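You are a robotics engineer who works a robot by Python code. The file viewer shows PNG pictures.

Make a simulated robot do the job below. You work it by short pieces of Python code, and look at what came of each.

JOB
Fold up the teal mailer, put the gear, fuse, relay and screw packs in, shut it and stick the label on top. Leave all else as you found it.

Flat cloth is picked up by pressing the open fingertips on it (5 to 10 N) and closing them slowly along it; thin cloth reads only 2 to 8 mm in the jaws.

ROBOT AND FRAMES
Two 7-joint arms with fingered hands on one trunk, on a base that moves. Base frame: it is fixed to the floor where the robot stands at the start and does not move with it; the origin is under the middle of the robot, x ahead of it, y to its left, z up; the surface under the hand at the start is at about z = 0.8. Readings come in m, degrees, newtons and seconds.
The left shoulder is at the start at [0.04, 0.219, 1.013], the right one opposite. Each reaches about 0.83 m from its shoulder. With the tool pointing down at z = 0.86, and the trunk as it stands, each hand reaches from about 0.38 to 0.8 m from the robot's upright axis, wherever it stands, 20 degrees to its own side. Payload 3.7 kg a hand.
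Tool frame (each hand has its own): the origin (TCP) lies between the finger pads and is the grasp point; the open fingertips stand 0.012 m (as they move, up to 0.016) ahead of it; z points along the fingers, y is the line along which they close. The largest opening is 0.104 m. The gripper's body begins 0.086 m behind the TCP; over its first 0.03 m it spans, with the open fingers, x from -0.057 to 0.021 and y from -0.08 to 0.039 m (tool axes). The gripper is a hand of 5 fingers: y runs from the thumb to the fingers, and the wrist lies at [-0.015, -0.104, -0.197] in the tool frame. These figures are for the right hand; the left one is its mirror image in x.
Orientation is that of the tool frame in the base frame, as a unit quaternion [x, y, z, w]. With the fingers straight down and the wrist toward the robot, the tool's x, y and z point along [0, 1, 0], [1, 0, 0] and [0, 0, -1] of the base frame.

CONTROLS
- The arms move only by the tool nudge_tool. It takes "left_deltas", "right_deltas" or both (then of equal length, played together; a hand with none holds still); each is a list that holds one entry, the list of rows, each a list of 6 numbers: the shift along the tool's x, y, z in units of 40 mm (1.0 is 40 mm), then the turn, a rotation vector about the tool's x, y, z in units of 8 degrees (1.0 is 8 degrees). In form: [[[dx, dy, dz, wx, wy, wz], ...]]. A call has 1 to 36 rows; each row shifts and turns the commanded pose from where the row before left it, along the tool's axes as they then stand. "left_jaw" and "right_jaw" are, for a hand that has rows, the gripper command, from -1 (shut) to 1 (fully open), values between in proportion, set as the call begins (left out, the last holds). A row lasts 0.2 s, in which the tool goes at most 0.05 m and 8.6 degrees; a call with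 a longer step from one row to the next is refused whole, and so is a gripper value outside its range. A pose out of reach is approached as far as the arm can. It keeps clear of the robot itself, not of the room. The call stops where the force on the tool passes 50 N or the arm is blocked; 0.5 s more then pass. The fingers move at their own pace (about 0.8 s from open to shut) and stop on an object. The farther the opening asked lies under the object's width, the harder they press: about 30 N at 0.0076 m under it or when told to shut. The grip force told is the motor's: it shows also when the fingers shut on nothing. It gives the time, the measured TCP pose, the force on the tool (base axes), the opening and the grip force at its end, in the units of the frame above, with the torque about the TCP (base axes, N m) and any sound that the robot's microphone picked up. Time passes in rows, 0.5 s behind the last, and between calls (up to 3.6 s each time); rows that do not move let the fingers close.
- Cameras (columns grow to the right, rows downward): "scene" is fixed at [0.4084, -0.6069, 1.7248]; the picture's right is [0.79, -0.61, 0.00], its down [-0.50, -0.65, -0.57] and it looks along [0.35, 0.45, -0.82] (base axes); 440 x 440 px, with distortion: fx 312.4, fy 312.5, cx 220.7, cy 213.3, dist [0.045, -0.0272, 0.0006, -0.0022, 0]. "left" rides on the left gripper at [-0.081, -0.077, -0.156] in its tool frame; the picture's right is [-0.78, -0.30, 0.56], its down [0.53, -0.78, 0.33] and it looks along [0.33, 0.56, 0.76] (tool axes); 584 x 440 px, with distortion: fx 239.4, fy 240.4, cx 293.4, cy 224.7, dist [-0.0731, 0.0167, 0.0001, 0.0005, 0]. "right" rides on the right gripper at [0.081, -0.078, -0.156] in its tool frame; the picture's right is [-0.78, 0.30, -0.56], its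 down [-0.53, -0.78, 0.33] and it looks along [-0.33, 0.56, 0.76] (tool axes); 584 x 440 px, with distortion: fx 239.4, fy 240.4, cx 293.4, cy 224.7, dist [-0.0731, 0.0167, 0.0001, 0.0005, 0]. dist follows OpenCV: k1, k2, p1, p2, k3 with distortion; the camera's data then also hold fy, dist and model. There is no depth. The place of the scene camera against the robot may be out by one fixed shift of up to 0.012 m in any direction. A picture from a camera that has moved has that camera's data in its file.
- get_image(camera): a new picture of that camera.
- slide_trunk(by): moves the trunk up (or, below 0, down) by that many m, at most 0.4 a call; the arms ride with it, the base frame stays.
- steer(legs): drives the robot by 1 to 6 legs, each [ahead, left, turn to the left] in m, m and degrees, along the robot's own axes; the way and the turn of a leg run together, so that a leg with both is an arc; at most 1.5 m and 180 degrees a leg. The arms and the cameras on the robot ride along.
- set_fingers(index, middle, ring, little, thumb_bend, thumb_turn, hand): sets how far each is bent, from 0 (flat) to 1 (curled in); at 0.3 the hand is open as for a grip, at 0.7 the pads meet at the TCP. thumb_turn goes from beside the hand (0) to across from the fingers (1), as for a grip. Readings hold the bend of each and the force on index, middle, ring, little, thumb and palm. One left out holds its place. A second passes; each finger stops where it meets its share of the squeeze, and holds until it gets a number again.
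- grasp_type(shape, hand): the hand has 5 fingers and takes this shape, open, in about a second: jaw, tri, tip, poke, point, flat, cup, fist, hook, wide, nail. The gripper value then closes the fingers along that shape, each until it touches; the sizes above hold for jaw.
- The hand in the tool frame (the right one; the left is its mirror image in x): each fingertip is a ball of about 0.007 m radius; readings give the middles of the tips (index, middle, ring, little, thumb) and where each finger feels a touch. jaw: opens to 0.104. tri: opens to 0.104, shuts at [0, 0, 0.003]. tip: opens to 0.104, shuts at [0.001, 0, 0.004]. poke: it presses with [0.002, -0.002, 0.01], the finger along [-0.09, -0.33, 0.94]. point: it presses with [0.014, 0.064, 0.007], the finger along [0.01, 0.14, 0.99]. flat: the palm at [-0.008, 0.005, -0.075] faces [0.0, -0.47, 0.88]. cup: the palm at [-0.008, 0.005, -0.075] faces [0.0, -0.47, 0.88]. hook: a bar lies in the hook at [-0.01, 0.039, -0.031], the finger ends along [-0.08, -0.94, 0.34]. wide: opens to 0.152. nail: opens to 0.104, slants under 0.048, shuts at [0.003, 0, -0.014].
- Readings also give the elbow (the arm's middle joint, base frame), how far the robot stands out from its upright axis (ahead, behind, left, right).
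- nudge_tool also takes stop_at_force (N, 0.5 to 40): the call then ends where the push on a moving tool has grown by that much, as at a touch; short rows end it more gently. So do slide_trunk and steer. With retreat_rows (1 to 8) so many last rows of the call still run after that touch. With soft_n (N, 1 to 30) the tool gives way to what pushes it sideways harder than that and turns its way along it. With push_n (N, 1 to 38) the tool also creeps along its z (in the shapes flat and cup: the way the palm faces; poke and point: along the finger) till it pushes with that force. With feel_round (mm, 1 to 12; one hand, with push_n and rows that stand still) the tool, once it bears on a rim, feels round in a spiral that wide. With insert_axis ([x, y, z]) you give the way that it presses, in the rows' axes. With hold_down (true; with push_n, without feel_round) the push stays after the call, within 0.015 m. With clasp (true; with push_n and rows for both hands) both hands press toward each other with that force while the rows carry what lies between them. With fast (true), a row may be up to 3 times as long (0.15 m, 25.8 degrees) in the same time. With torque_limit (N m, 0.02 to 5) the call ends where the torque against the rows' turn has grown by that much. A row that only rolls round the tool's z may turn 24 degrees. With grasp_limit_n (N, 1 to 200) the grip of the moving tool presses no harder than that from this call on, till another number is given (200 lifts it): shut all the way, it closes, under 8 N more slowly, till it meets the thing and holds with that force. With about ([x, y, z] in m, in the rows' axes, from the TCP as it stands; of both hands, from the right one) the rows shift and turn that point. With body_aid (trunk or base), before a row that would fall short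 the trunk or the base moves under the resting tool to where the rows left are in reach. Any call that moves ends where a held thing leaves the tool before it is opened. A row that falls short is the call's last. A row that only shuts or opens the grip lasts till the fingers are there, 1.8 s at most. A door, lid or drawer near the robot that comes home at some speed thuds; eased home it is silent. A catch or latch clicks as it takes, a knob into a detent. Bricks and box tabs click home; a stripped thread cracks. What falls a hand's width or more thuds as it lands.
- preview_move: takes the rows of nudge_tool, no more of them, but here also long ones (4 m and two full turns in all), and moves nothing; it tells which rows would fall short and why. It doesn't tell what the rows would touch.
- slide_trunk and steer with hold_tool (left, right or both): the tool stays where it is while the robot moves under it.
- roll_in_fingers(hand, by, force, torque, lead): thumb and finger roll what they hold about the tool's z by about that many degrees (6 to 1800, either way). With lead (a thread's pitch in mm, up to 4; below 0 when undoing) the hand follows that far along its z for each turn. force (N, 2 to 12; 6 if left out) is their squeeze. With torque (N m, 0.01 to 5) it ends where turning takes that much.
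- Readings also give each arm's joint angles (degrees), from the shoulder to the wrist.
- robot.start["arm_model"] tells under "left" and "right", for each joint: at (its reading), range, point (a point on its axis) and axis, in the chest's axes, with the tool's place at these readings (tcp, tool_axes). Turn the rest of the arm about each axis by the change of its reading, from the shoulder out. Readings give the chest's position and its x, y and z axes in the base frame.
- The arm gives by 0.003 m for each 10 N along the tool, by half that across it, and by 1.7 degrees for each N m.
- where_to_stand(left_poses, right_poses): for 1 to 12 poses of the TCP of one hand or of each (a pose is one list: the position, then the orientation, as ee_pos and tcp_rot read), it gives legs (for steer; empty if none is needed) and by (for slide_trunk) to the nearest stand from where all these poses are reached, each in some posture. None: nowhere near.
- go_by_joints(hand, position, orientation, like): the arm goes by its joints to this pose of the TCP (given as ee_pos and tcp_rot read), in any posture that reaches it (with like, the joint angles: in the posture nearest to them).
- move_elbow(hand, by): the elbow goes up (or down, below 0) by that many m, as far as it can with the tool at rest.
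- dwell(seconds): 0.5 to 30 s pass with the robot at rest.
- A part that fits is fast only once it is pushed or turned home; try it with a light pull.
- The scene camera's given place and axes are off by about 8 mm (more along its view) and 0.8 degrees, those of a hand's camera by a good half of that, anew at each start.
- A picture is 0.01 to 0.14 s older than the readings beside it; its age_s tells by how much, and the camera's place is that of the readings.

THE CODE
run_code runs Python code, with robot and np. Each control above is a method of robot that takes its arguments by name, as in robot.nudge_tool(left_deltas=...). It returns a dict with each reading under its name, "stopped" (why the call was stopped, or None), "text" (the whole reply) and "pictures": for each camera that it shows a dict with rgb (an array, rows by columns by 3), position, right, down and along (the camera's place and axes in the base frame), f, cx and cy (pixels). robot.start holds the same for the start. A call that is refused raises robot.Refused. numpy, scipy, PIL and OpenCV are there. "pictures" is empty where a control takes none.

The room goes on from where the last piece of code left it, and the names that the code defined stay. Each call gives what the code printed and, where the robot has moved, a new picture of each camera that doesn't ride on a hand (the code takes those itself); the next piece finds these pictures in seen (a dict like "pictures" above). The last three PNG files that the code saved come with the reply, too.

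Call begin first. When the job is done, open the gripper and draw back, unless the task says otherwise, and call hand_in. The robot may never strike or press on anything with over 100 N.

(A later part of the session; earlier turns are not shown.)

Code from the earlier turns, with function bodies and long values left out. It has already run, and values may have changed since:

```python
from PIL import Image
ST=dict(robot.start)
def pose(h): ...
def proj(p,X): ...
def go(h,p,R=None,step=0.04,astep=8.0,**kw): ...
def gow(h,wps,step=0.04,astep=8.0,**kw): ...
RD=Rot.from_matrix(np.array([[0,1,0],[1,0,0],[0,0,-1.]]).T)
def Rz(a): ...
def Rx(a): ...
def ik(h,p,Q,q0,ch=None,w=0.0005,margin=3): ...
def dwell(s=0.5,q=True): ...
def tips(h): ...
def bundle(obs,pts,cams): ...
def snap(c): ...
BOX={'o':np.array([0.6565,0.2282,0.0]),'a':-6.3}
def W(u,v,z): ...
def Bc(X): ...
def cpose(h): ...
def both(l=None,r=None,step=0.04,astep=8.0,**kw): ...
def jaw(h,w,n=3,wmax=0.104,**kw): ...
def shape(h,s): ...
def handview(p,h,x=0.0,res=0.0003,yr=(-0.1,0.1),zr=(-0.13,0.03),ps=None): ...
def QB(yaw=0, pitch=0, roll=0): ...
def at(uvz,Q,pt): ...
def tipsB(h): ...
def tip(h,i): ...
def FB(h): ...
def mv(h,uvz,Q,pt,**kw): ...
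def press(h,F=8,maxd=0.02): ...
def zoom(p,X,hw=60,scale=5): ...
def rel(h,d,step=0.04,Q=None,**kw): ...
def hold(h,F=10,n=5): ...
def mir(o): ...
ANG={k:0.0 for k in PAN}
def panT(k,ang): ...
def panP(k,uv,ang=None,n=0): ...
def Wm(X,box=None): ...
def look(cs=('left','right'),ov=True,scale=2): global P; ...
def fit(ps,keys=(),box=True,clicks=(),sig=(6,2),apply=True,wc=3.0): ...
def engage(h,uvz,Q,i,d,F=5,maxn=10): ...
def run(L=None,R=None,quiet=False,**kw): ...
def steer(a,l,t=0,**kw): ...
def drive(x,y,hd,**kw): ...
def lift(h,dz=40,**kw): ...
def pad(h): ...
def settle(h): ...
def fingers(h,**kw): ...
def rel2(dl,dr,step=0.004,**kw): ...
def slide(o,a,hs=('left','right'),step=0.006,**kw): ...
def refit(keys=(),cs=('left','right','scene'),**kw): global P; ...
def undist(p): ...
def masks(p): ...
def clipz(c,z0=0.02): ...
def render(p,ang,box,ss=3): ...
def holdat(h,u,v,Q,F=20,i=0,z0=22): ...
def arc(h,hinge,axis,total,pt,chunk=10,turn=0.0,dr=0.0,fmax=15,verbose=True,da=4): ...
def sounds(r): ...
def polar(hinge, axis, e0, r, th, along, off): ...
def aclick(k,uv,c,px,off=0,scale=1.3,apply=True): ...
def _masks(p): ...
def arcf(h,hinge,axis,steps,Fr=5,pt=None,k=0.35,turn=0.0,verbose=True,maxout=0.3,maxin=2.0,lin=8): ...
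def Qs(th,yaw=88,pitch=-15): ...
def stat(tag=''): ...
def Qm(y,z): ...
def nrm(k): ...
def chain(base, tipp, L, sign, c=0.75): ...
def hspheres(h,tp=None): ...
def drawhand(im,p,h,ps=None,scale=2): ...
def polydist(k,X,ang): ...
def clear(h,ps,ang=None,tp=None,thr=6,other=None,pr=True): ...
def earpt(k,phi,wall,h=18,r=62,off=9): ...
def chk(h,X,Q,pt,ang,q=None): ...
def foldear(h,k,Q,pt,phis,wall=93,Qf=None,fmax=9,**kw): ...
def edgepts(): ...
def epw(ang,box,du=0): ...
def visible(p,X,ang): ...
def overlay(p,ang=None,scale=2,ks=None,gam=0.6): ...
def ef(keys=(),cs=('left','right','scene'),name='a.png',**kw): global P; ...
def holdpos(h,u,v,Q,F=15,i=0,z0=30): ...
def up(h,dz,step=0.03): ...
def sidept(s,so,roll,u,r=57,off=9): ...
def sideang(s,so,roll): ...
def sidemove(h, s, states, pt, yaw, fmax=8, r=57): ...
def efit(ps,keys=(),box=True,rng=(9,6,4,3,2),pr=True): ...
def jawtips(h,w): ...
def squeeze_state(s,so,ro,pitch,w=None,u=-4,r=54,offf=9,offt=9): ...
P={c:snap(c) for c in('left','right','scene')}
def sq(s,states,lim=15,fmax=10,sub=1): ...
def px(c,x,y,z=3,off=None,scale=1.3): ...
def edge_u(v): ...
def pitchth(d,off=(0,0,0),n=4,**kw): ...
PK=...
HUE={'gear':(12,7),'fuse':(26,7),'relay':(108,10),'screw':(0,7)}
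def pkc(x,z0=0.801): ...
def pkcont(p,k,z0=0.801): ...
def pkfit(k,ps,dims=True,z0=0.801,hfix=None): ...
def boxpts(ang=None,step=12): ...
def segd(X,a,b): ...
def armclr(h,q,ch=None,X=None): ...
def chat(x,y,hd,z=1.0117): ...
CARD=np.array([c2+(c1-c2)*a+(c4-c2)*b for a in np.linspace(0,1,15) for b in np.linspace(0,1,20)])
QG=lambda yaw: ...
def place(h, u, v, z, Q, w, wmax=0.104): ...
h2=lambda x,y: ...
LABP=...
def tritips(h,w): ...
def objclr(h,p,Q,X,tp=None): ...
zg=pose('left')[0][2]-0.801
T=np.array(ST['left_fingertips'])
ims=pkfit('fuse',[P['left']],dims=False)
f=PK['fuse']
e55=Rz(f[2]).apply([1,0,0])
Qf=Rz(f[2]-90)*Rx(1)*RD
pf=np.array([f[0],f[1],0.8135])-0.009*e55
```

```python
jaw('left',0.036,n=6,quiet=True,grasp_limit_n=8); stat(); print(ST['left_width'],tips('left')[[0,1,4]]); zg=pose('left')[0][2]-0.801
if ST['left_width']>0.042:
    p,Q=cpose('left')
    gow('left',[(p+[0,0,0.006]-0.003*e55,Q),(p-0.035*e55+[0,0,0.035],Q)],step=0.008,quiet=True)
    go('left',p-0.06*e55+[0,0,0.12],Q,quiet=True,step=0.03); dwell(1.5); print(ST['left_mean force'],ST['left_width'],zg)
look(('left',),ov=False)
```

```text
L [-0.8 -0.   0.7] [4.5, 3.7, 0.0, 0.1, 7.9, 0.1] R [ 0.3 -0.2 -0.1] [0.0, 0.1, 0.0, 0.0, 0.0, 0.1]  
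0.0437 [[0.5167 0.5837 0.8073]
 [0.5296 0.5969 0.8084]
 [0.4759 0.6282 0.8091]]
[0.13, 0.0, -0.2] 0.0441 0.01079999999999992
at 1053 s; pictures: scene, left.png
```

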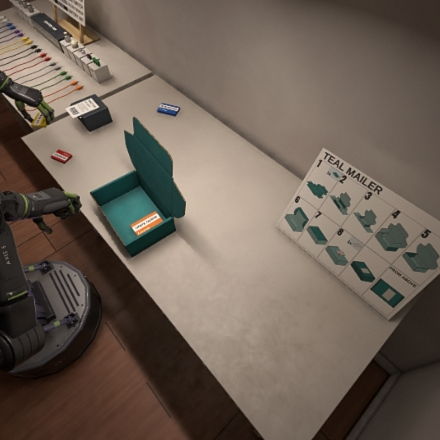

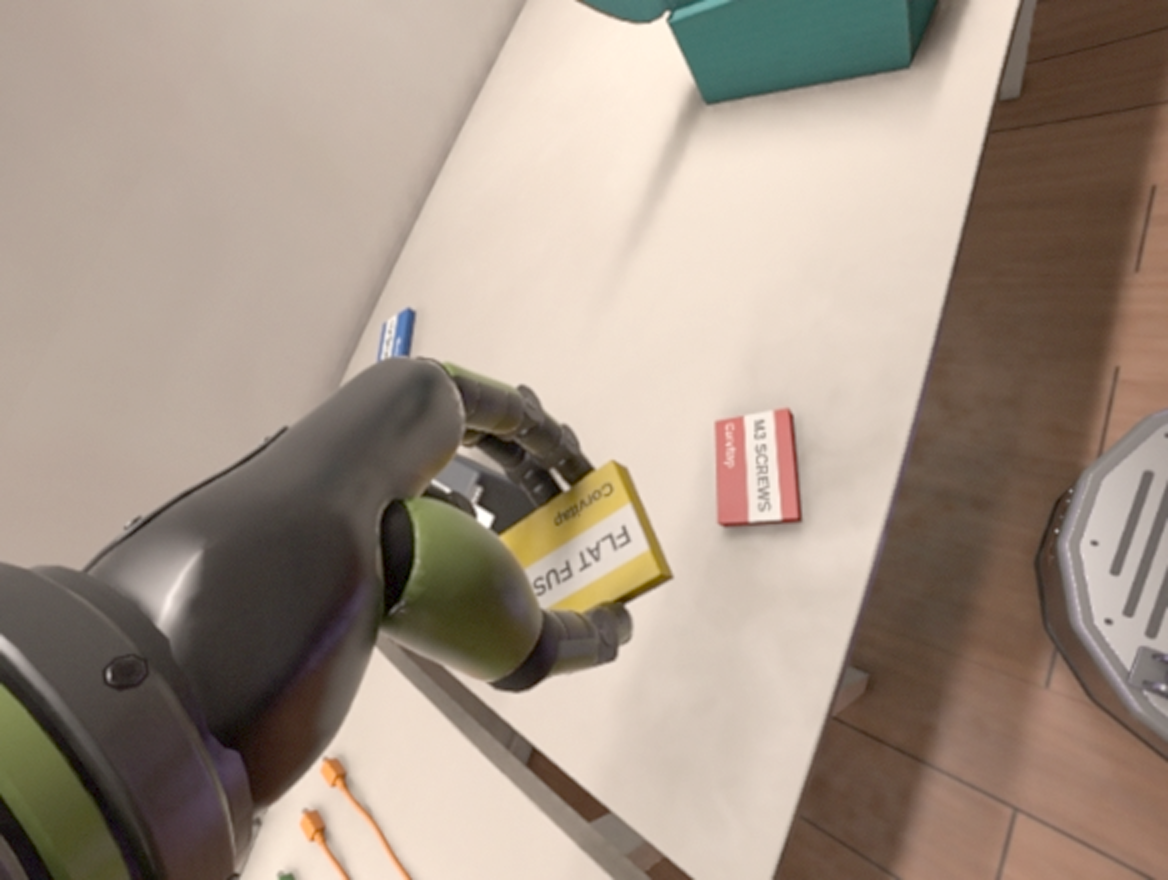

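```python
go('left',[0.45,0.55,0.96],Rz(-45)*Rx(1)*RD,quiet=True)
drive(0.0,0.06,0.0); stat()
ef([],rng=(6,4,2))
Qp=Rz(-90+BOX['a'])*Rx(1)*RD; q=ST['left_joint angles']
for z in(140,60,14): q=chk('left',(12,56,z),Qp,(0,0,0),ANG,q)
place('left',12,56,13,Qp,0.06)
look(('left',),ov=False)
```

```text
base [0.0021, 0.0634, -0.1] None
 L [-0.4  0.8  0.5] [3.6, 3.9, 0.0, 0.0, 7.6, 0.0] R [-1.  -0.2  0.9] [0.0, 0.0, 0.0, 0.0, 0.1, 0.0]  
efit [0.547  0.0558] -0.5 {} n 1677 med 0.48
[ 12  56 140] [ 97.  22. -77.  60. 116. -82. -50.] 0.0 
[12 56 60] [ 89.  24. -79.  65. 113. -75. -52.] 0.0 
[12 56 14] [ 85.  24. -80.  66. 111. -71. -54.] 0.0 index3/base:0 middle3/base:0 thumb3/base:2 index3/table:3
 L [ 0.  -0.3  0.2] [3.7, 3.9, 0.0, 0.1, 7.7, 0.0] R [ 0.  -0.8  0.3] [0.1, 0.0, 0.1, 0.0, 0.1, 0.1]  
 L [ 0.3 -0.4  0.2] [3.5, 4.4, 0.0, 0.0, 7.9, 0.0] R [-0.2  0.4 -0.1] [0.0, 0.0, 0.0, 0.0, 0.1, 0.0]  
 L [0.3 0.2 0.9] [4.6, 4.2, 0.0, 0.0, 7.7, 0.0] R [-0.5 -0.  -0.7] [0.0, 0.0, 0.1, 0.1, 0.0, 0.0] stopped in row 8 (left hand): the force on the tool changed by as much as was asked; the commanded pose now lies on the row's line, as far along as the tool got 
[12.4172 56.2263 14.    ]
at 1066 s; pictures: scene, a.png, left.png
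```

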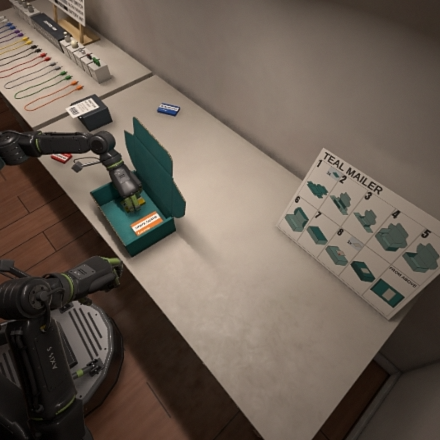

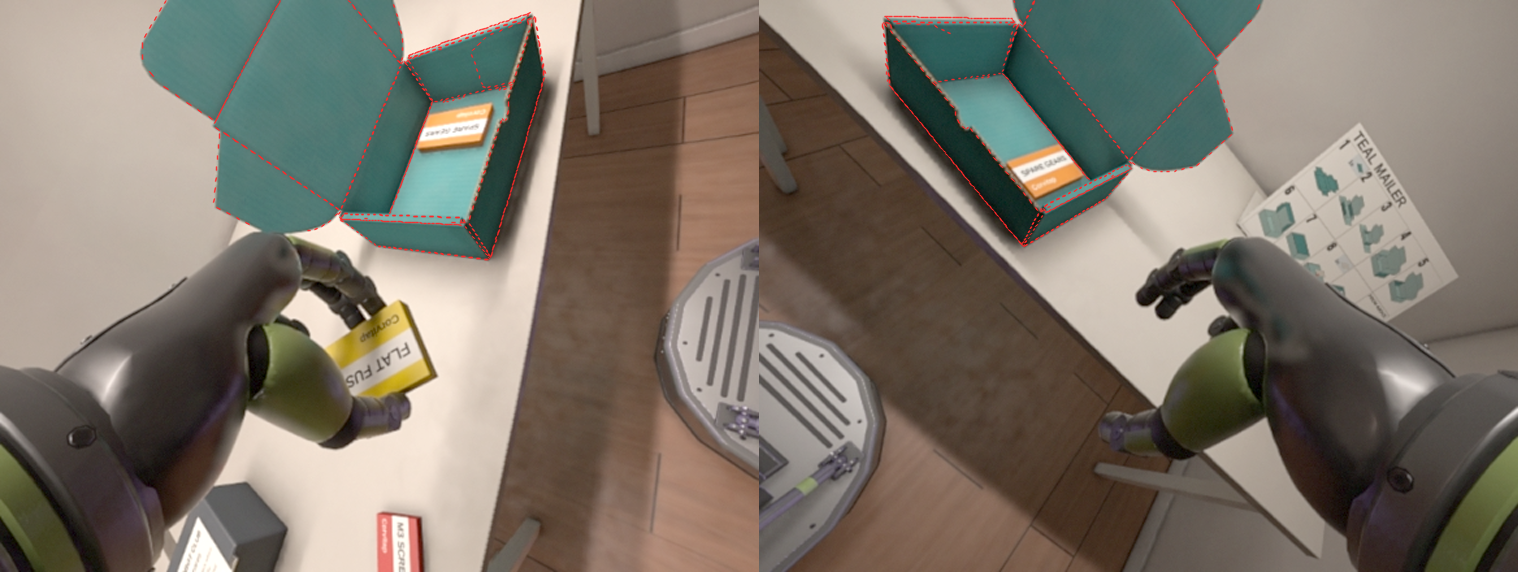

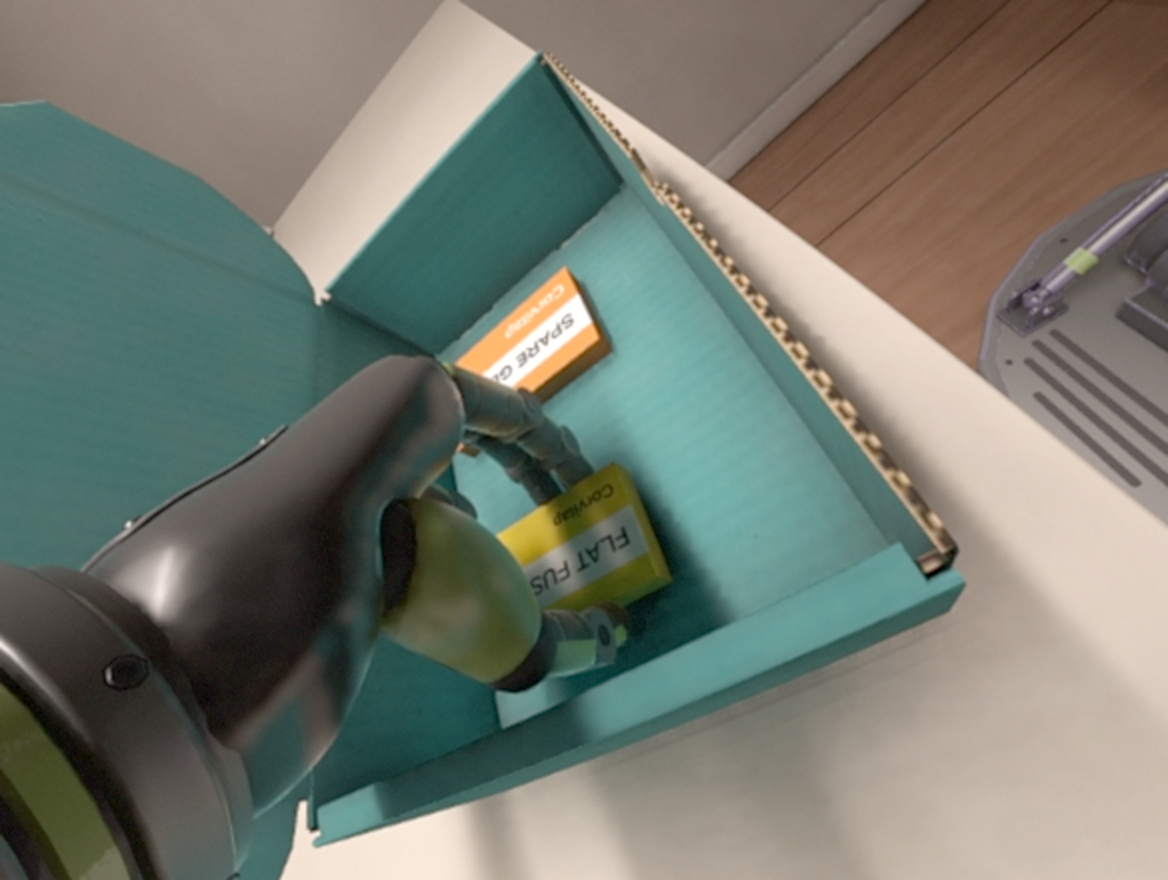

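```python
jaw('left',0.06,n=4,quiet=True); stat()
rel('left',(0,-3,40),step=0.012,quiet=True); stat(); rel('left',(-10,0,100),step=0.03,quiet=True); stat()
go('left',[0.44,0.30,0.99],QB(-30),quiet=True)
ef([],rng=(4,2))
PK['relay']=[0.948,0.478,-57,87,42,14]
BP=boxpts(); DISP=np.array([(x,y,0.877) for x in np.linspace(0.572,0.713,12) for y in np.linspace(0.56,0.678,10)]); OBS=np.vstack([BP,CARD,DISP])
Q=Rz(33)*RD; p=np.array([0.948,0.478,0.812])
for bx in(0.17,0.2):
    for hd in(-15,-30,-45):
        for by in(0.2,0.28,0.36):
            ch=chat(bx,by,hd); q,e=ik('left',p,Q,[90,50,-70,50,80,-80,90],ch)
            if e<0.002:
                c,pts=armclr('left',q,ch,OBS); print(bx,by,hd,q.round(),'clr %.3f'%c,pts[3].round(2))
```

```text
L [ 0.1 -0.8  0.4] [0.1, 0.1, 0.1, 0.0, 0.1, 0.1] R [ 0.6 -0.3  0.4] [0.0, 0.0, 0.1, 0.1, 0.1, 0.1]  
 L [ 0.3  0.4 -0.2] [0.1, 0.0, 0.1, 0.1, 0.1, 0.0] R [-0.   0.1 -0.5] [0.0, 0.2, 0.0, 0.0, 0.0, 0.0]  
 L [-0.4 -0.   0.8] [0.0, 0.1, 0.0, 0.1, 0.0, 0.1] R [-0.3  0.4  0.6] [0.1, 0.1, 0.0, 0.0, 0.0, 0.0]  
efit [0.5477 0.0558] -0.52 {} n 1668 med 0.48
0.17 0.2 -15 [ 89.  37. -88.  38.  59. -67.  56.] clr 0.086 [0.57 0.5  1.01]
0.17 0.28 -15 [ 90.  28. -90.  38.  58. -71.  63.] clr 0.077 [0.58 0.53 1.01]
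0.17 0.36 -15 [ 90.  16. -91.  27.  58. -72.  65.] clr 0.076 [0.58 0.55 1.01]
0.17 0.2 -30 [ 86.  66. -84.  62.  55. -73.  63.] clr 0.069 [0.58 0.54 1.  ]
0.17 0.28 -30 [ 87.  59. -86.  63.  53. -77.  71.] clr 0.069 [0.6  0.58 1.01]
0.17 0.36 -30 [ 89.  49. -89.  60.  53. -81.  77.] clr 0.072 [0.62 0.61 1.01]
0.17 0.2 -45 [ 79.  92. -80.  74.  58. -71.  65.] clr 0.079 [0.58 0.55 1.02]
0.17 0.28 -45 [ 81.  85. -81.  77.  54. -78.  74.] clr 0.072 [0.61 0.6  1.01]
0.17 0.36 -45 [ 84.  75. -83.  77.  52. -84.  81.] clr 0.068 [0.63 0.63 1.01]
0.2 0.2 -15 [ 89.  45. -88.  55.  56. -72.  63.] clr 0.073 [0.58 0.54 1.01]
0.2 0.28 -15 [ 89.  36. -90.  55.  55. -76.  71.] clr 0.074 [0.6  0.58 1.01]
0.2 0.36 -15 [ 90.  25. -91.  48.  55. -78.  75.] clr 0.076 [0.61 0.6  1.01]
0.2 0.2 -30 [ 84.  72. -83.  73.  54. -76.  68.] clr 0.067 [0.59 0.57 1.  ]
0.2 0.28 -30 [ 86.  64. -85.  74.  52. -81.  76.] clr 0.068 [0.62 0.61 1.  ]
0.2 0.36 -30 [ 88.  54. -88.  71.  52. -85.  82.] clr 0.071 [0.64 0.64 1.01]
0.2 0.2 -45 [ 78.  98. -81.  83.  57. -73.  70.] clr 0.083 [0.59 0.57 1.02]
0.2 0.28 -45 [ 80.  90. -80.  87.  54. -81.  78.] clr 0.076 [0.62 0.61 1.01]
0.2 0.36 -45 [ 82.  79. -82.  86.  52. -87.  85.] clr 0.069 [0.65 0.65 1.01]
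at 1073 s; pictures: scene, a.png
```

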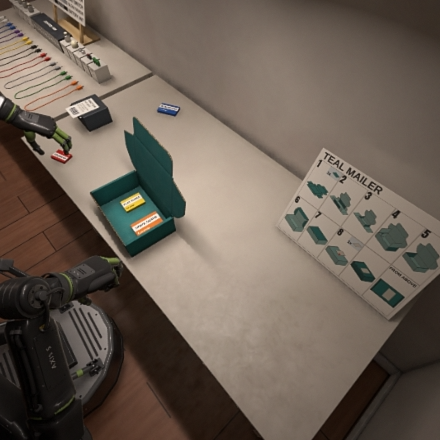

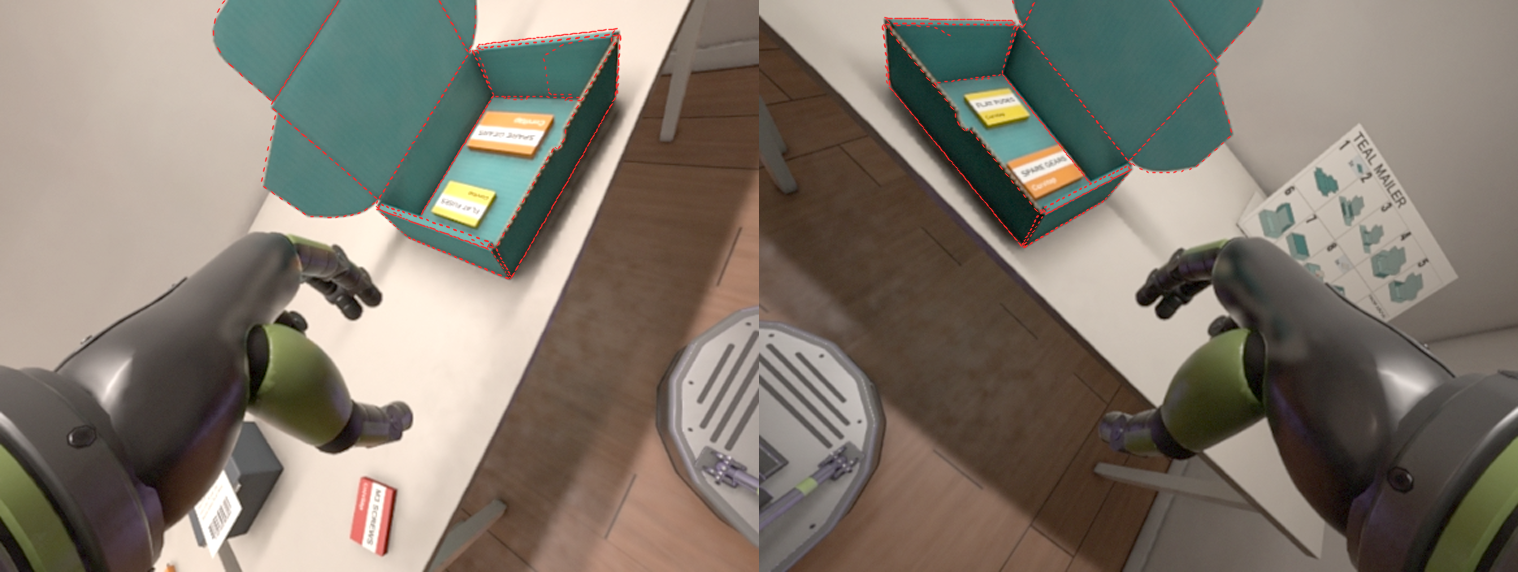

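```python
gow('left',[([0.50,0.42,1.0],Rz(-10)*RD),([0.66,0.44,1.0],Rz(0)*RD)],quiet=True,left_jaw=2*0.064/0.104-1); stat()
drive(0.165,0.22,-25.0,hold_tool='left'); stat(); print(ST['left_joint angles'],ST['left_elbow'],pose('right')[0])
go('left',[0.87,0.50,0.92],Rz(25)*RD,quiet=True,step=0.03); stat(); print(ST['left_joint angles'],ST['left_elbow'],armclr('left',ST['left_joint angles'],X=OBS)[0])
look(('left',),ov=False); V3=P['left']
HUE['relay']=(112,14)
ims=pkfit('relay',[V3]); Image.fromarray(np.hstack(ims)).save('a.png')
```

```text
L [-0.2  0.1 -0.3] [0.1, 0.0, 0.0, 0.0, 0.1, 0.0] R [-0.4  0.4 -0.3] [0.0, 0.1, 0.0, 0.0, 0.1, 0.1]  
base [0.1609, 0.207, -25.2] None
 L [0.3 0.1 0.2] [0.0, 0.1, 0.0, 0.1, 0.0, 0.0] R [ 0.1 -0.4 -0.7] [0.1, 0.1, 0.0, 0.0, 0.1, 0.1]  
[120.2, 87.5, -79.5, 122.3, 81.2, -103.5, 52.6] [0.4488, 0.6654, 1.032] [ 0.3714 -0.185   0.9982]
 L [-0.3  0.5  0.1] [0.0, 0.1, 0.0, 0.1, 0.0, 0.0] R [-0.2  0.3  0.5] [0.1, 0.1, 0.0, 0.1, 0.0, 0.1]  
[105.4, 71.5, -91.2, 79.4, 61.5, -83.8, 56.0] [0.5196, 0.6106, 1.0456] 0.11611228690142322
relay [  0.9467   0.4791 -56.4787  86.0908  51.0272  12.9254] ['left'] rms 0.08
at 1083 s; pictures: scene, left.png, a.png
```

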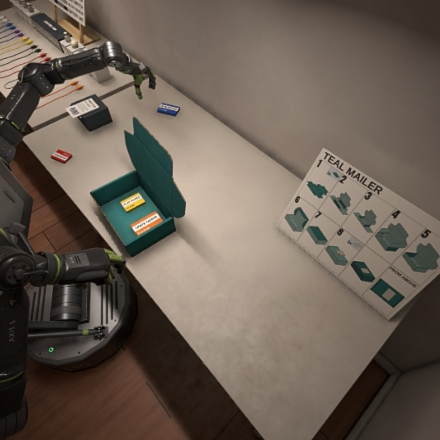

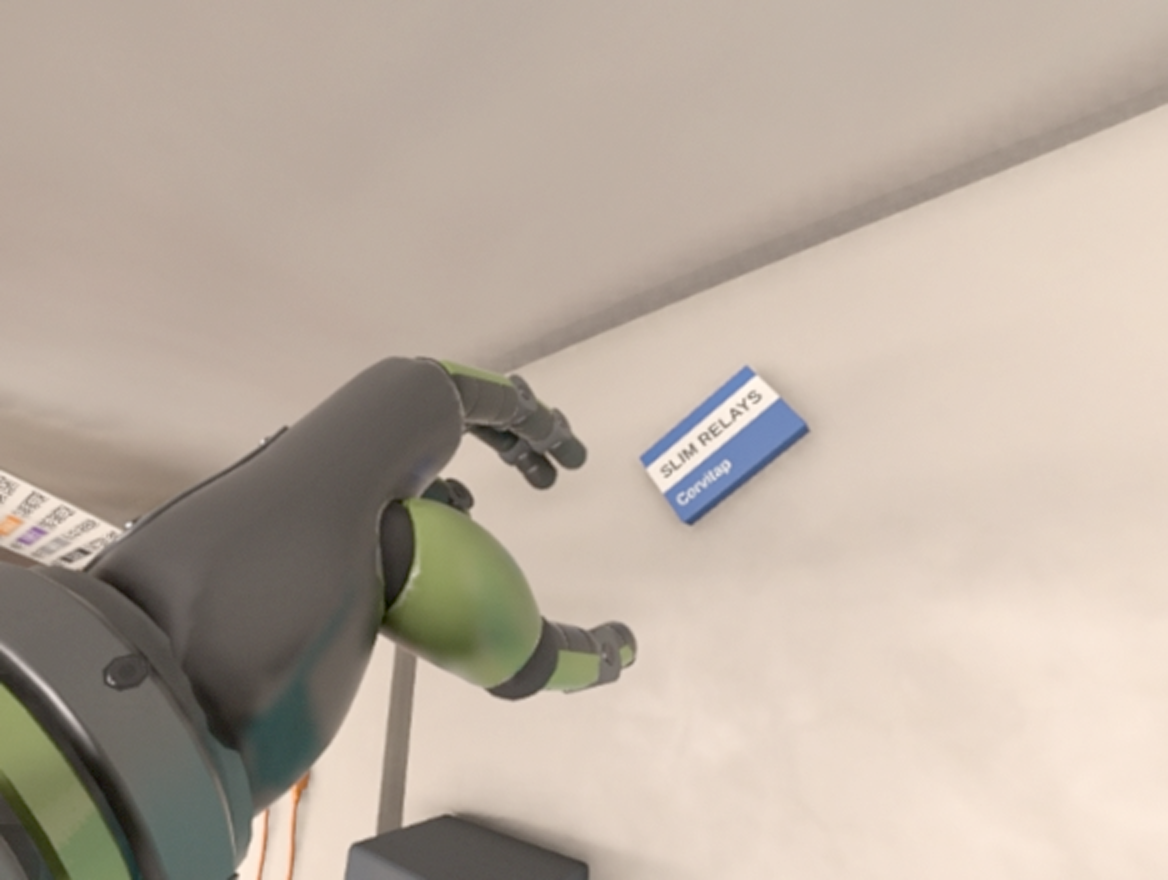

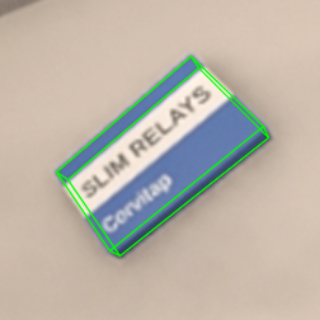

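```python
def pick(h,k,yaw,w0,wc,wmin):
    f=PK[k]; Q=Rz(yaw)*RD; p=np.array([f[0],f[1],0.8125])
    go(h,p+[0,0,0.05],Q,quiet=True,step=0.03,**{h+'_jaw':2*w0/0.104-1}); stat()
    go(h,p+[0,0,0.008],Q,quiet=True,step=0.012,stop_at_force=4); stat()
    if ST['stopped']: return False
    go(h,p+[0,0,-0.004],Q,quiet=True,step=0.002,stop_at_force=2.5); print(tips(h)[[0,1,4]])
    if tips(h)[[0,1,4],2].max()>0.811: print('high'); return False
    jaw(h,wc,n=6,quiet=True,grasp_limit_n=8); stat(); print(ST[h+'_width'],tips(h)[[0,1,4]],pose(h)[0][2]-0.801)
    if ST[h+'_width']<wmin: return False
    rel(h,(0,0,30),step=0.008,quiet=True); dwell(1); print(ST[h+'_mean force'],ST[h+'_width']); return True
ok=pick('left','relay',33.5,0.07,0.037,0.042); print(ok,armclr('left',ST['left_joint angles'],X=OBS)[0])
look(('left',),ov=False)
```

```text
L [ 0.  -0.2  0.6] [0.0, 0.1, 0.1, 0.0, 0.1, 0.0] R [-0.5  0.4  0.8] [0.1, 0.1, 0.0, 0.0, 0.1, 0.1]  
 L [-0.1 -0.5  0.5] [0.1, 0.0, 0.1, 0.0, 0.0, 0.0] R [0.5 0.9 0.4] [0.0, 0.1, 0.0, 0.0, 0.0, 0.1]  
[[0.987  0.4965 0.8082]
 [0.9762 0.5111 0.8089]
 [0.9103 0.4567 0.8092]]
 L [ 0.3 -0.6  1.5] [4.9, 3.1, 0.1, 0.1, 8.3, 0.0] R [-0.2  1.1  0.1] [0.0, 0.0, 0.1, 0.0, 0.0, 0.0]  
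0.0491 [[0.9778 0.4907 0.8071]
 [0.9679 0.5062 0.8089]
 [0.9194 0.463  0.8089]] 0.01079999999999992
[0.13, 0.27, -0.4] 0.0491
True 0.09723787055679353
at 1093 s; pictures: scene, left.png
```

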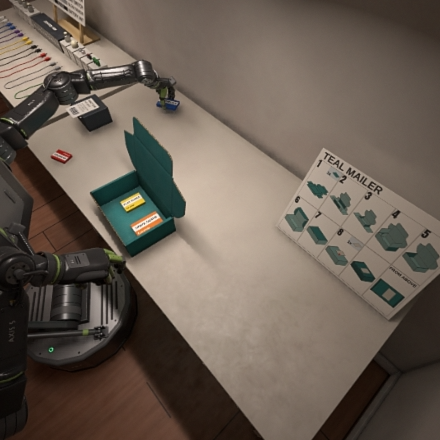

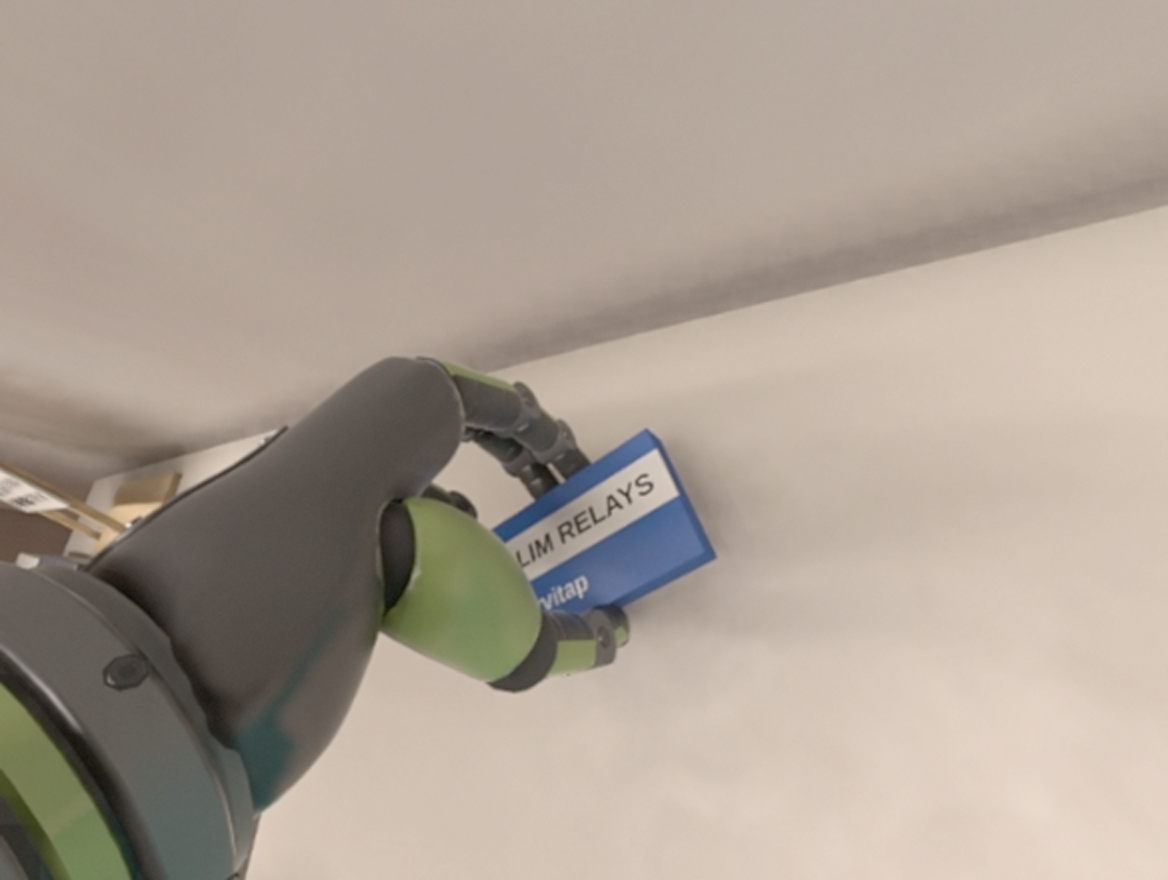

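```python
gow('left',[([0.87,0.47,0.94],Rz(25)*RD),([0.66,0.44,1.0],Rz(0)*RD)],quiet=True,step=0.03); stat()
drive(0.0,0.06,0.0,hold_tool='left'); stat()
gow('left',[([0.50,0.42,0.99],Rz(-15)*RD),([0.44,0.30,0.98],Rz(-45)*RD)],quiet=True,step=0.03); stat()
ef([],rng=(6,4,2))
PK['gear']=list(W(0.016,-0.055,0)[:2])+[0,94,55,15]; PK['fuse']=list(W(0.021,0.056,0)[:2])+[0,66,47,14]
ims=pkfit('gear',[P['left']],z0=0.804)+pkfit('fuse',[P['right']],z0=0.804); Image.fromarray(np.hstack(ims)).save('b.png')
for k in('gear','fuse'): print(k,Bc(np.array([PK[k][0],PK[k][1],0.8]))*1000)
Qp=Rz(-90+BOX['a'])*RD; q=ST['left_joint angles']
for z in(140,80,50,28): q=chk('left',(16,-53,z),Qp,(0,0,0),ANG,q)
```

```text
L [-0.5  0.8 -1. ] [4.3, 3.2, 0.0, 0.0, 7.4, 0.0] R [0.3 0.5 0.1] [0.0, 0.0, 0.1, 0.0, 0.0, 0.0]  
base [-0.0026, 0.0654, -0.6] None
 L [ 0.7 -0.1 -1.1] [4.5, 3.0, 0.0, 0.0, 7.4, 0.0] R [-0.1  0.1 -0.1] [0.0, 0.0, 0.0, 0.0, 0.0, 0.0]  
 L [ 0.7 -1.  -0.6] [4.6, 2.9, 0.0, 0.1, 7.4, 0.0] R [-0.2  0.1  0. ] [0.0, 0.0, 0.0, 0.0, 0.0, 0.1]  
efit [0.5476 0.0554] -0.34 {} n 1702 med 0.47
gear [ 0.5667  0.0006 -1.0838 96.1682 55.6679 14.4138] ['left'] rms 0.15
fuse [ 0.5757  0.1185 -1.3145 70.5169 49.1181  7.9591] ['right'] rms 0.15
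gear [ 19.393  -54.7377  -1.    ]
fuse [27.7    63.2496 -1.    ]
[ 16 -53 140] [ 98.   3. -75.  43. 112. -81. -48.] 0.0 
[ 16 -53  80] [ 92.   6. -77.  49. 110. -76. -48.] 0.0 
[ 16 -53  50] [ 89.   6. -78.  50. 109. -73. -48.] 0.0 
[ 16 -53  28] [ 87.   7. -79.  51. 108. -71. -49.] 0.0
at 1105 s; pictures: scene, a.png, b.png
```

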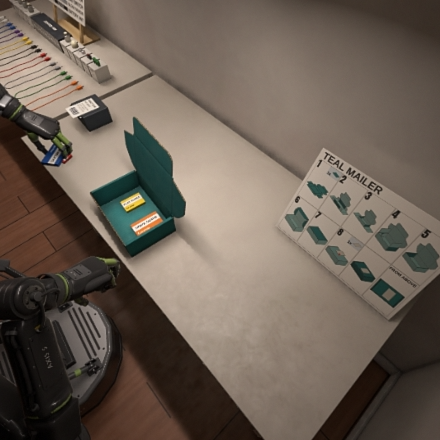

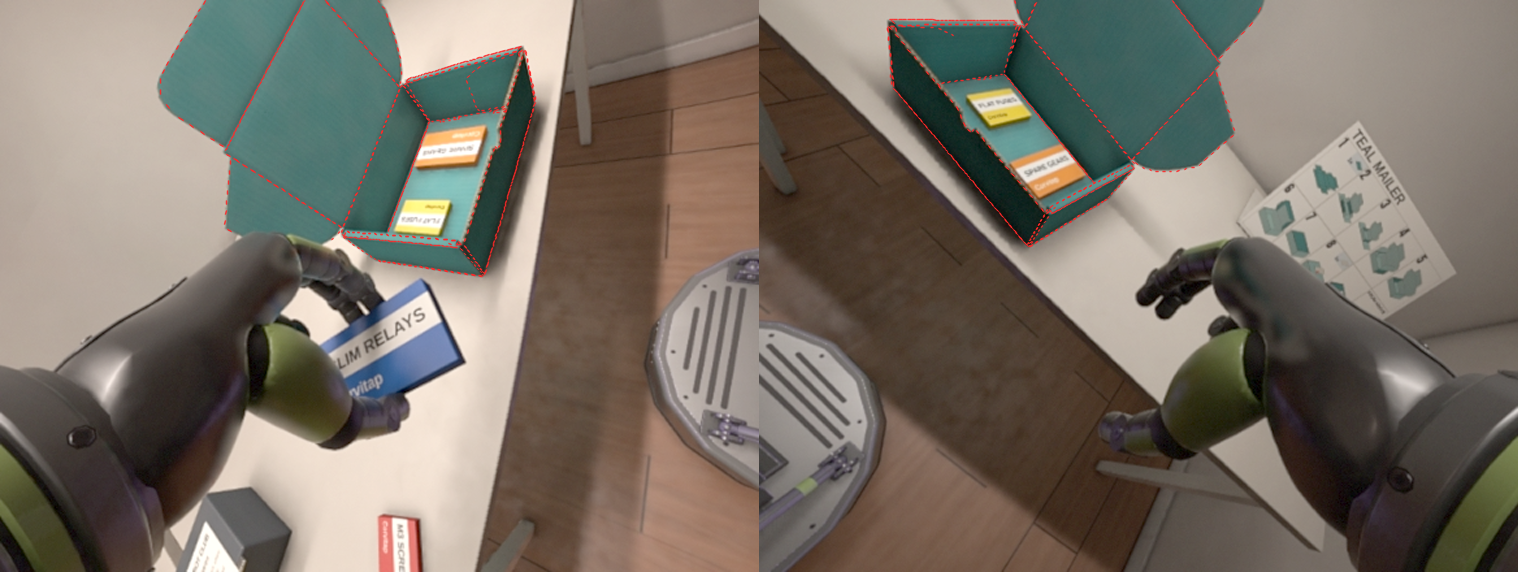

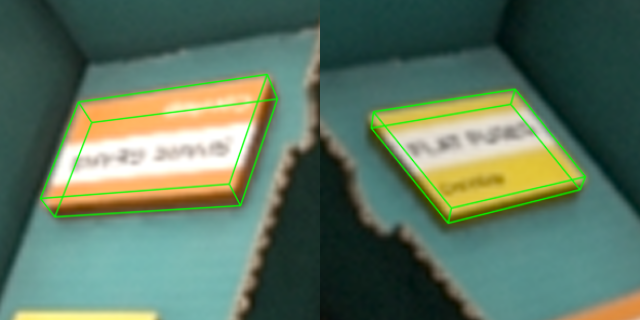

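```python
mv('left',(-20,60,160),Qp,(0,0,0),quiet=True,step=0.03)
if place('left',18,-54,28,Qp,0.06):
    z=Bc(pose('left')[0])[2]*1000
    jaw('left',0.064,n=4,quiet=True); stat()
    rel('left',(0,3,30),step=0.01,quiet=True); stat(); rel('left',(-10,20,90),step=0.03,quiet=True); stat()
    go('left',[0.44,0.30,0.99],QB(-30),quiet=True)
ef([],rng=(4,2))
```

```text
L [-1.   0.5  0.3] [4.6, 3.2, 0.1, 0.1, 7.7, 0.0] R [-0.2 -0.8 -0.9] [0.2, 0.0, 0.0, 0.1, 0.0, 0.1]  
 L [ 0.8  0.  -0.4] [4.3, 3.3, 0.0, 0.0, 7.4, 0.0] R [ 0.4 -0.5 -0.1] [0.1, 0.1, 0.1, 0.0, 0.0, 0.0]  
 L [ 0.7  0.5 -0.7] [4.7, 2.7, 0.0, 0.1, 7.1, 0.0] R [0.6 0.4 0.3] [0.1, 0.0, 0.0, 0.0, 0.0, 0.0]  
[ 19.0134 -52.8239  26.3   ]
 L [-0.6  0.1 -0.6] [0.0, 0.6, 0.0, 0.0, 0.0, 0.0] R [-0.2  0.2 -0.3] [0.0, 0.0, 0.0, 0.0, 0.1, 0.0]  
 L [ 0.2 -0.1 -0.1] [0.0, 0.0, 0.0, 0.1, 0.0, 0.1] R [ 0.4  0.  -0.1] [0.0, 0.1, 0.1, 0.0, 0.0, 0.0]  
 L [0.4 0.6 0.3] [0.1, 0.1, 0.0, 0.1, 0.1, 0.1] R [ 0.4 -0.4 -1.4] [0.0, 0.0, 0.0, 0.0, 0.0, 0.1]  
efit [0.5473 0.054 ] -0.52 {} n 1665 med 0.41
at 1123 s; pictures: scene, a.png
```

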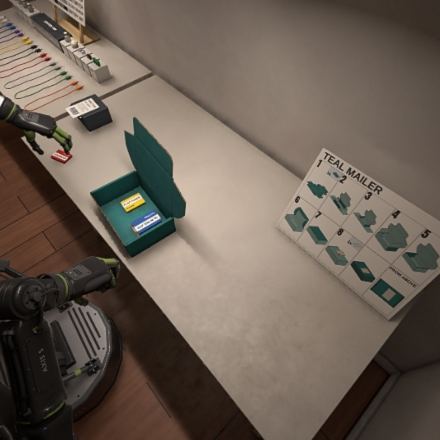

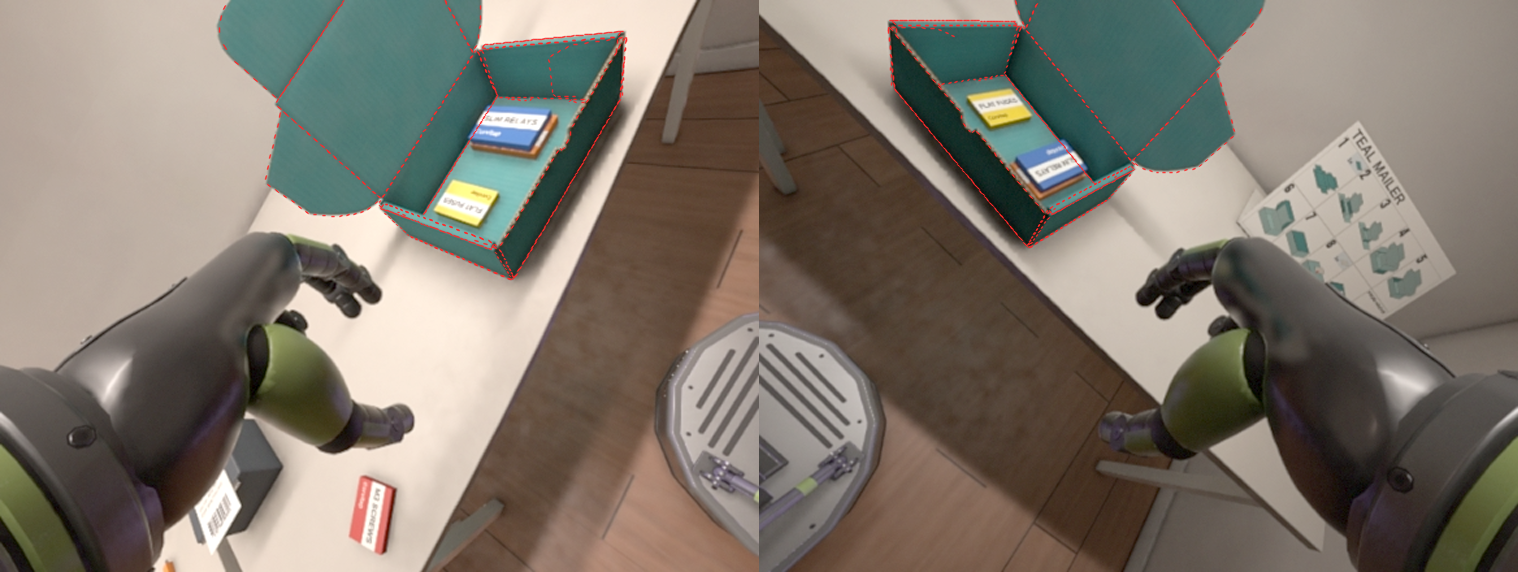

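```python
go('left',[0.42,0.52,0.93],Rz(20)*RD,quiet=True); V=snap('left')
ims=pkfit('screw',[V],dims=False)+pkfit('fuse',[P['left'],P['right']],z0=0.804); Image.fromarray(np.hstack(ims)).save('b.png')
print(Bc(np.array([PK['fuse'][0],PK['fuse'][1],0.8]))*1000)
ok=pick('left','screw',PK['screw'][2]+90,0.064,0.031,0.036); print(ok)
if ok: gow('left',[([0.46,0.47,0.95],Rz(10)*RD),([0.45,0.30,0.97],Rz(-45)*RD)],quiet=True,step=0.03); stat()
look(('left',),ov=False)
```

```text
screw [  0.4597   0.4872 -64.42    64.7993  45.6727  14.4311] ['left'] rms 0.53
fuse [ 0.5707  0.1127 -1.3408 65.5778 45.0326 15.9218] ['left', 'right'] rms 0.59
[22.8578 58.8648 -1.    ]
 L [ 0.5  0.4 -0.3] [0.0, 0.1, 0.0, 0.1, 0.0, 0.1] R [ 0.4  0.9 -0.4] [0.0, 0.1, 0.1, 0.0, 0.0, 0.0]  
 L [-0.1 -0.5 -0.4] [0.0, 0.1, 0.0, 0.0, 0.0, 0.0] R [-0.   0.2  0.5] [0.0, 0.1, 0.0, 0.0, 0.0, 0.1]  
[[0.4999 0.4964 0.8092]
 [0.4927 0.5113 0.8085]
 [0.4251 0.4702 0.8093]]
 L [ 0.9  0.1 -0.1] [3.3, 4.0, 0.0, 0.0, 7.3, 0.0] R [ 0.9 -0.1 -0.2] [0.1, 0.0, 0.0, 0.0, 0.0, 0.1]  
0.0415 [[0.488  0.4924 0.8074]
 [0.4804 0.5072 0.8074]
 [0.4332 0.4752 0.808 ]] 0.010199999999999987
[0.07, 0.09, -0.68] 0.0417
True
 L [-0.7  0.3 -0.8] [3.3, 3.9, 0.1, 0.0, 7.1, 0.0] R [-0.4  0.1 -0.2] [0.0, 0.0, 0.0, 0.0, 0.0, 0.0]
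at 1138 s; pictures: scene, b.png, left.png
```

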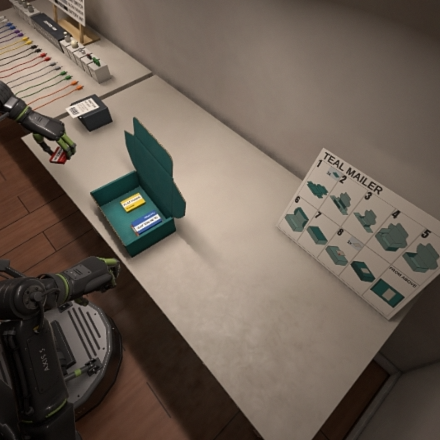

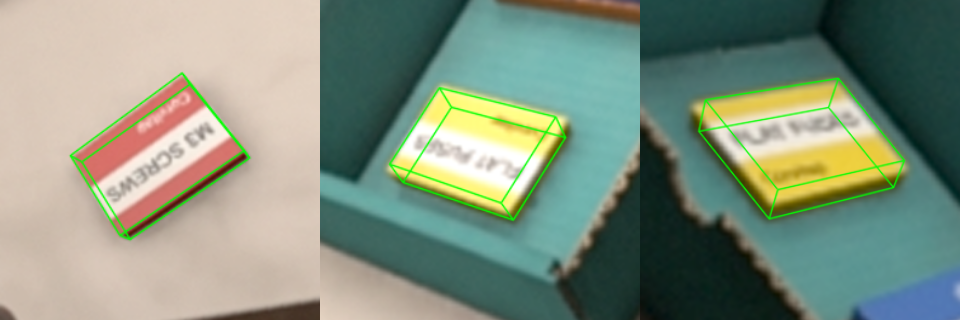

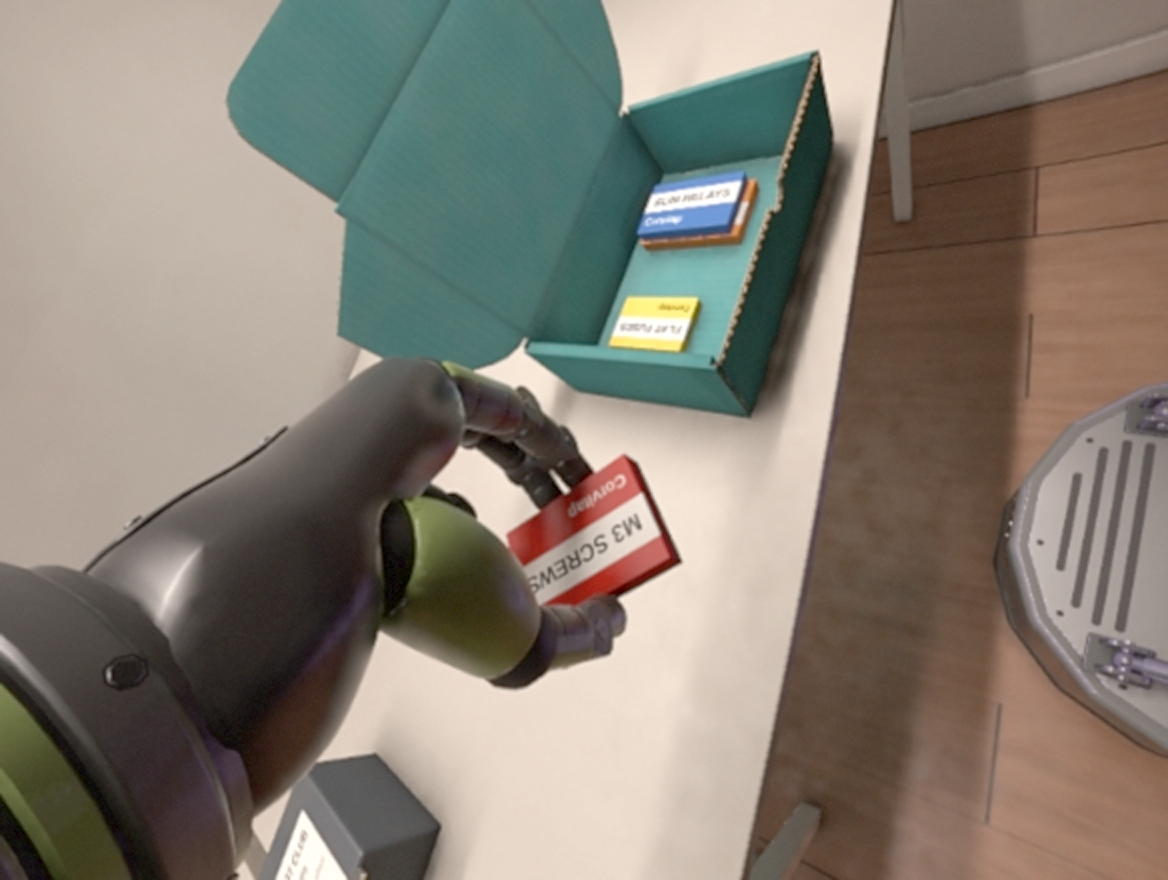

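```python
mv('left',(-15,90,160),Qp,(0,0,0),quiet=True,step=0.03)
if place('left',21,57,25,Qp,0.06):
    jaw('left',0.058,n=4,quiet=True); stat()
    rel('left',(0,-3,30),step=0.01,quiet=True); stat(); rel('left',(-10,0,90),step=0.03,quiet=True); stat()
    go('left',[0.44,0.26,1.0],QB(-25),quiet=True)
go('right',[0.44,-0.15,1.0],QB(25),quiet=True)
ef(['front','back','lid','tuck','lfL','lfR'],rng=(4,2))
look(ov=False)
```

```text
L [-0.7 -0.6 -1.1] [3.3, 4.0, 0.0, 0.0, 7.2, 0.0] R [ 0.7  0.6 -0.2] [0.0, 0.1, 0.0, 0.1, 0.0, 0.0]  
 L [-0.4  1.  -0.7] [3.3, 3.9, 0.0, 0.0, 7.1, 0.0] R [ 0.3 -0.2 -0.7] [0.0, 0.0, 0.1, 0.1, 0.1, 0.0]  
 L [-0.4  0.4  0.1] [3.3, 3.9, 0.0, 0.0, 7.4, 0.0] R [-0.4  0.2  0.6] [0.1, 0.0, 0.1, 0.0, 0.0, 0.0] stopped in row 8 (left hand): the force on the tool changed by as much as was asked; the commanded pose now lies on the row's line, as far along as the tool got 
[19.9081 58.1721 25.3   ]
 L [-0.1  0.6 -0.6] [0.2, 0.0, 0.0, 0.0, 0.0, 0.0] R [-0.   0.2 -0.2] [0.0, 0.0, 0.0, 0.0, 0.1, 0.0]  
 L [-0.1 -0.2 -1.5] [0.0, 0.0, 0.0, 0.0, 0.0, 0.1] R [ 0.2 -0.5 -0.4] [0.0, 0.0, 0.0, 0.0, 0.1, 0.1]  
 L [-0.6 -0.3 -0.7] [0.1, 0.0, 0.0, 0.0, 0.0, 0.1] R [-0.3 -0.2  0.5] [0.0, 0.1, 0.1, 0.0, 0.1, 0.1]  
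efit [0.5478 0.0543] -0.58 {'front': '87.7±0.2', 'back': '85.6±0.3', 'lid': '-4.9±0.4', 'tuck': '-0.2±0.9', 'lfL': '0.9±0.9', 'lfR': '1.4±1.0'} n 1639 med 0.47
at 1155 s; pictures: scene, a.png, left.png, right.png
```

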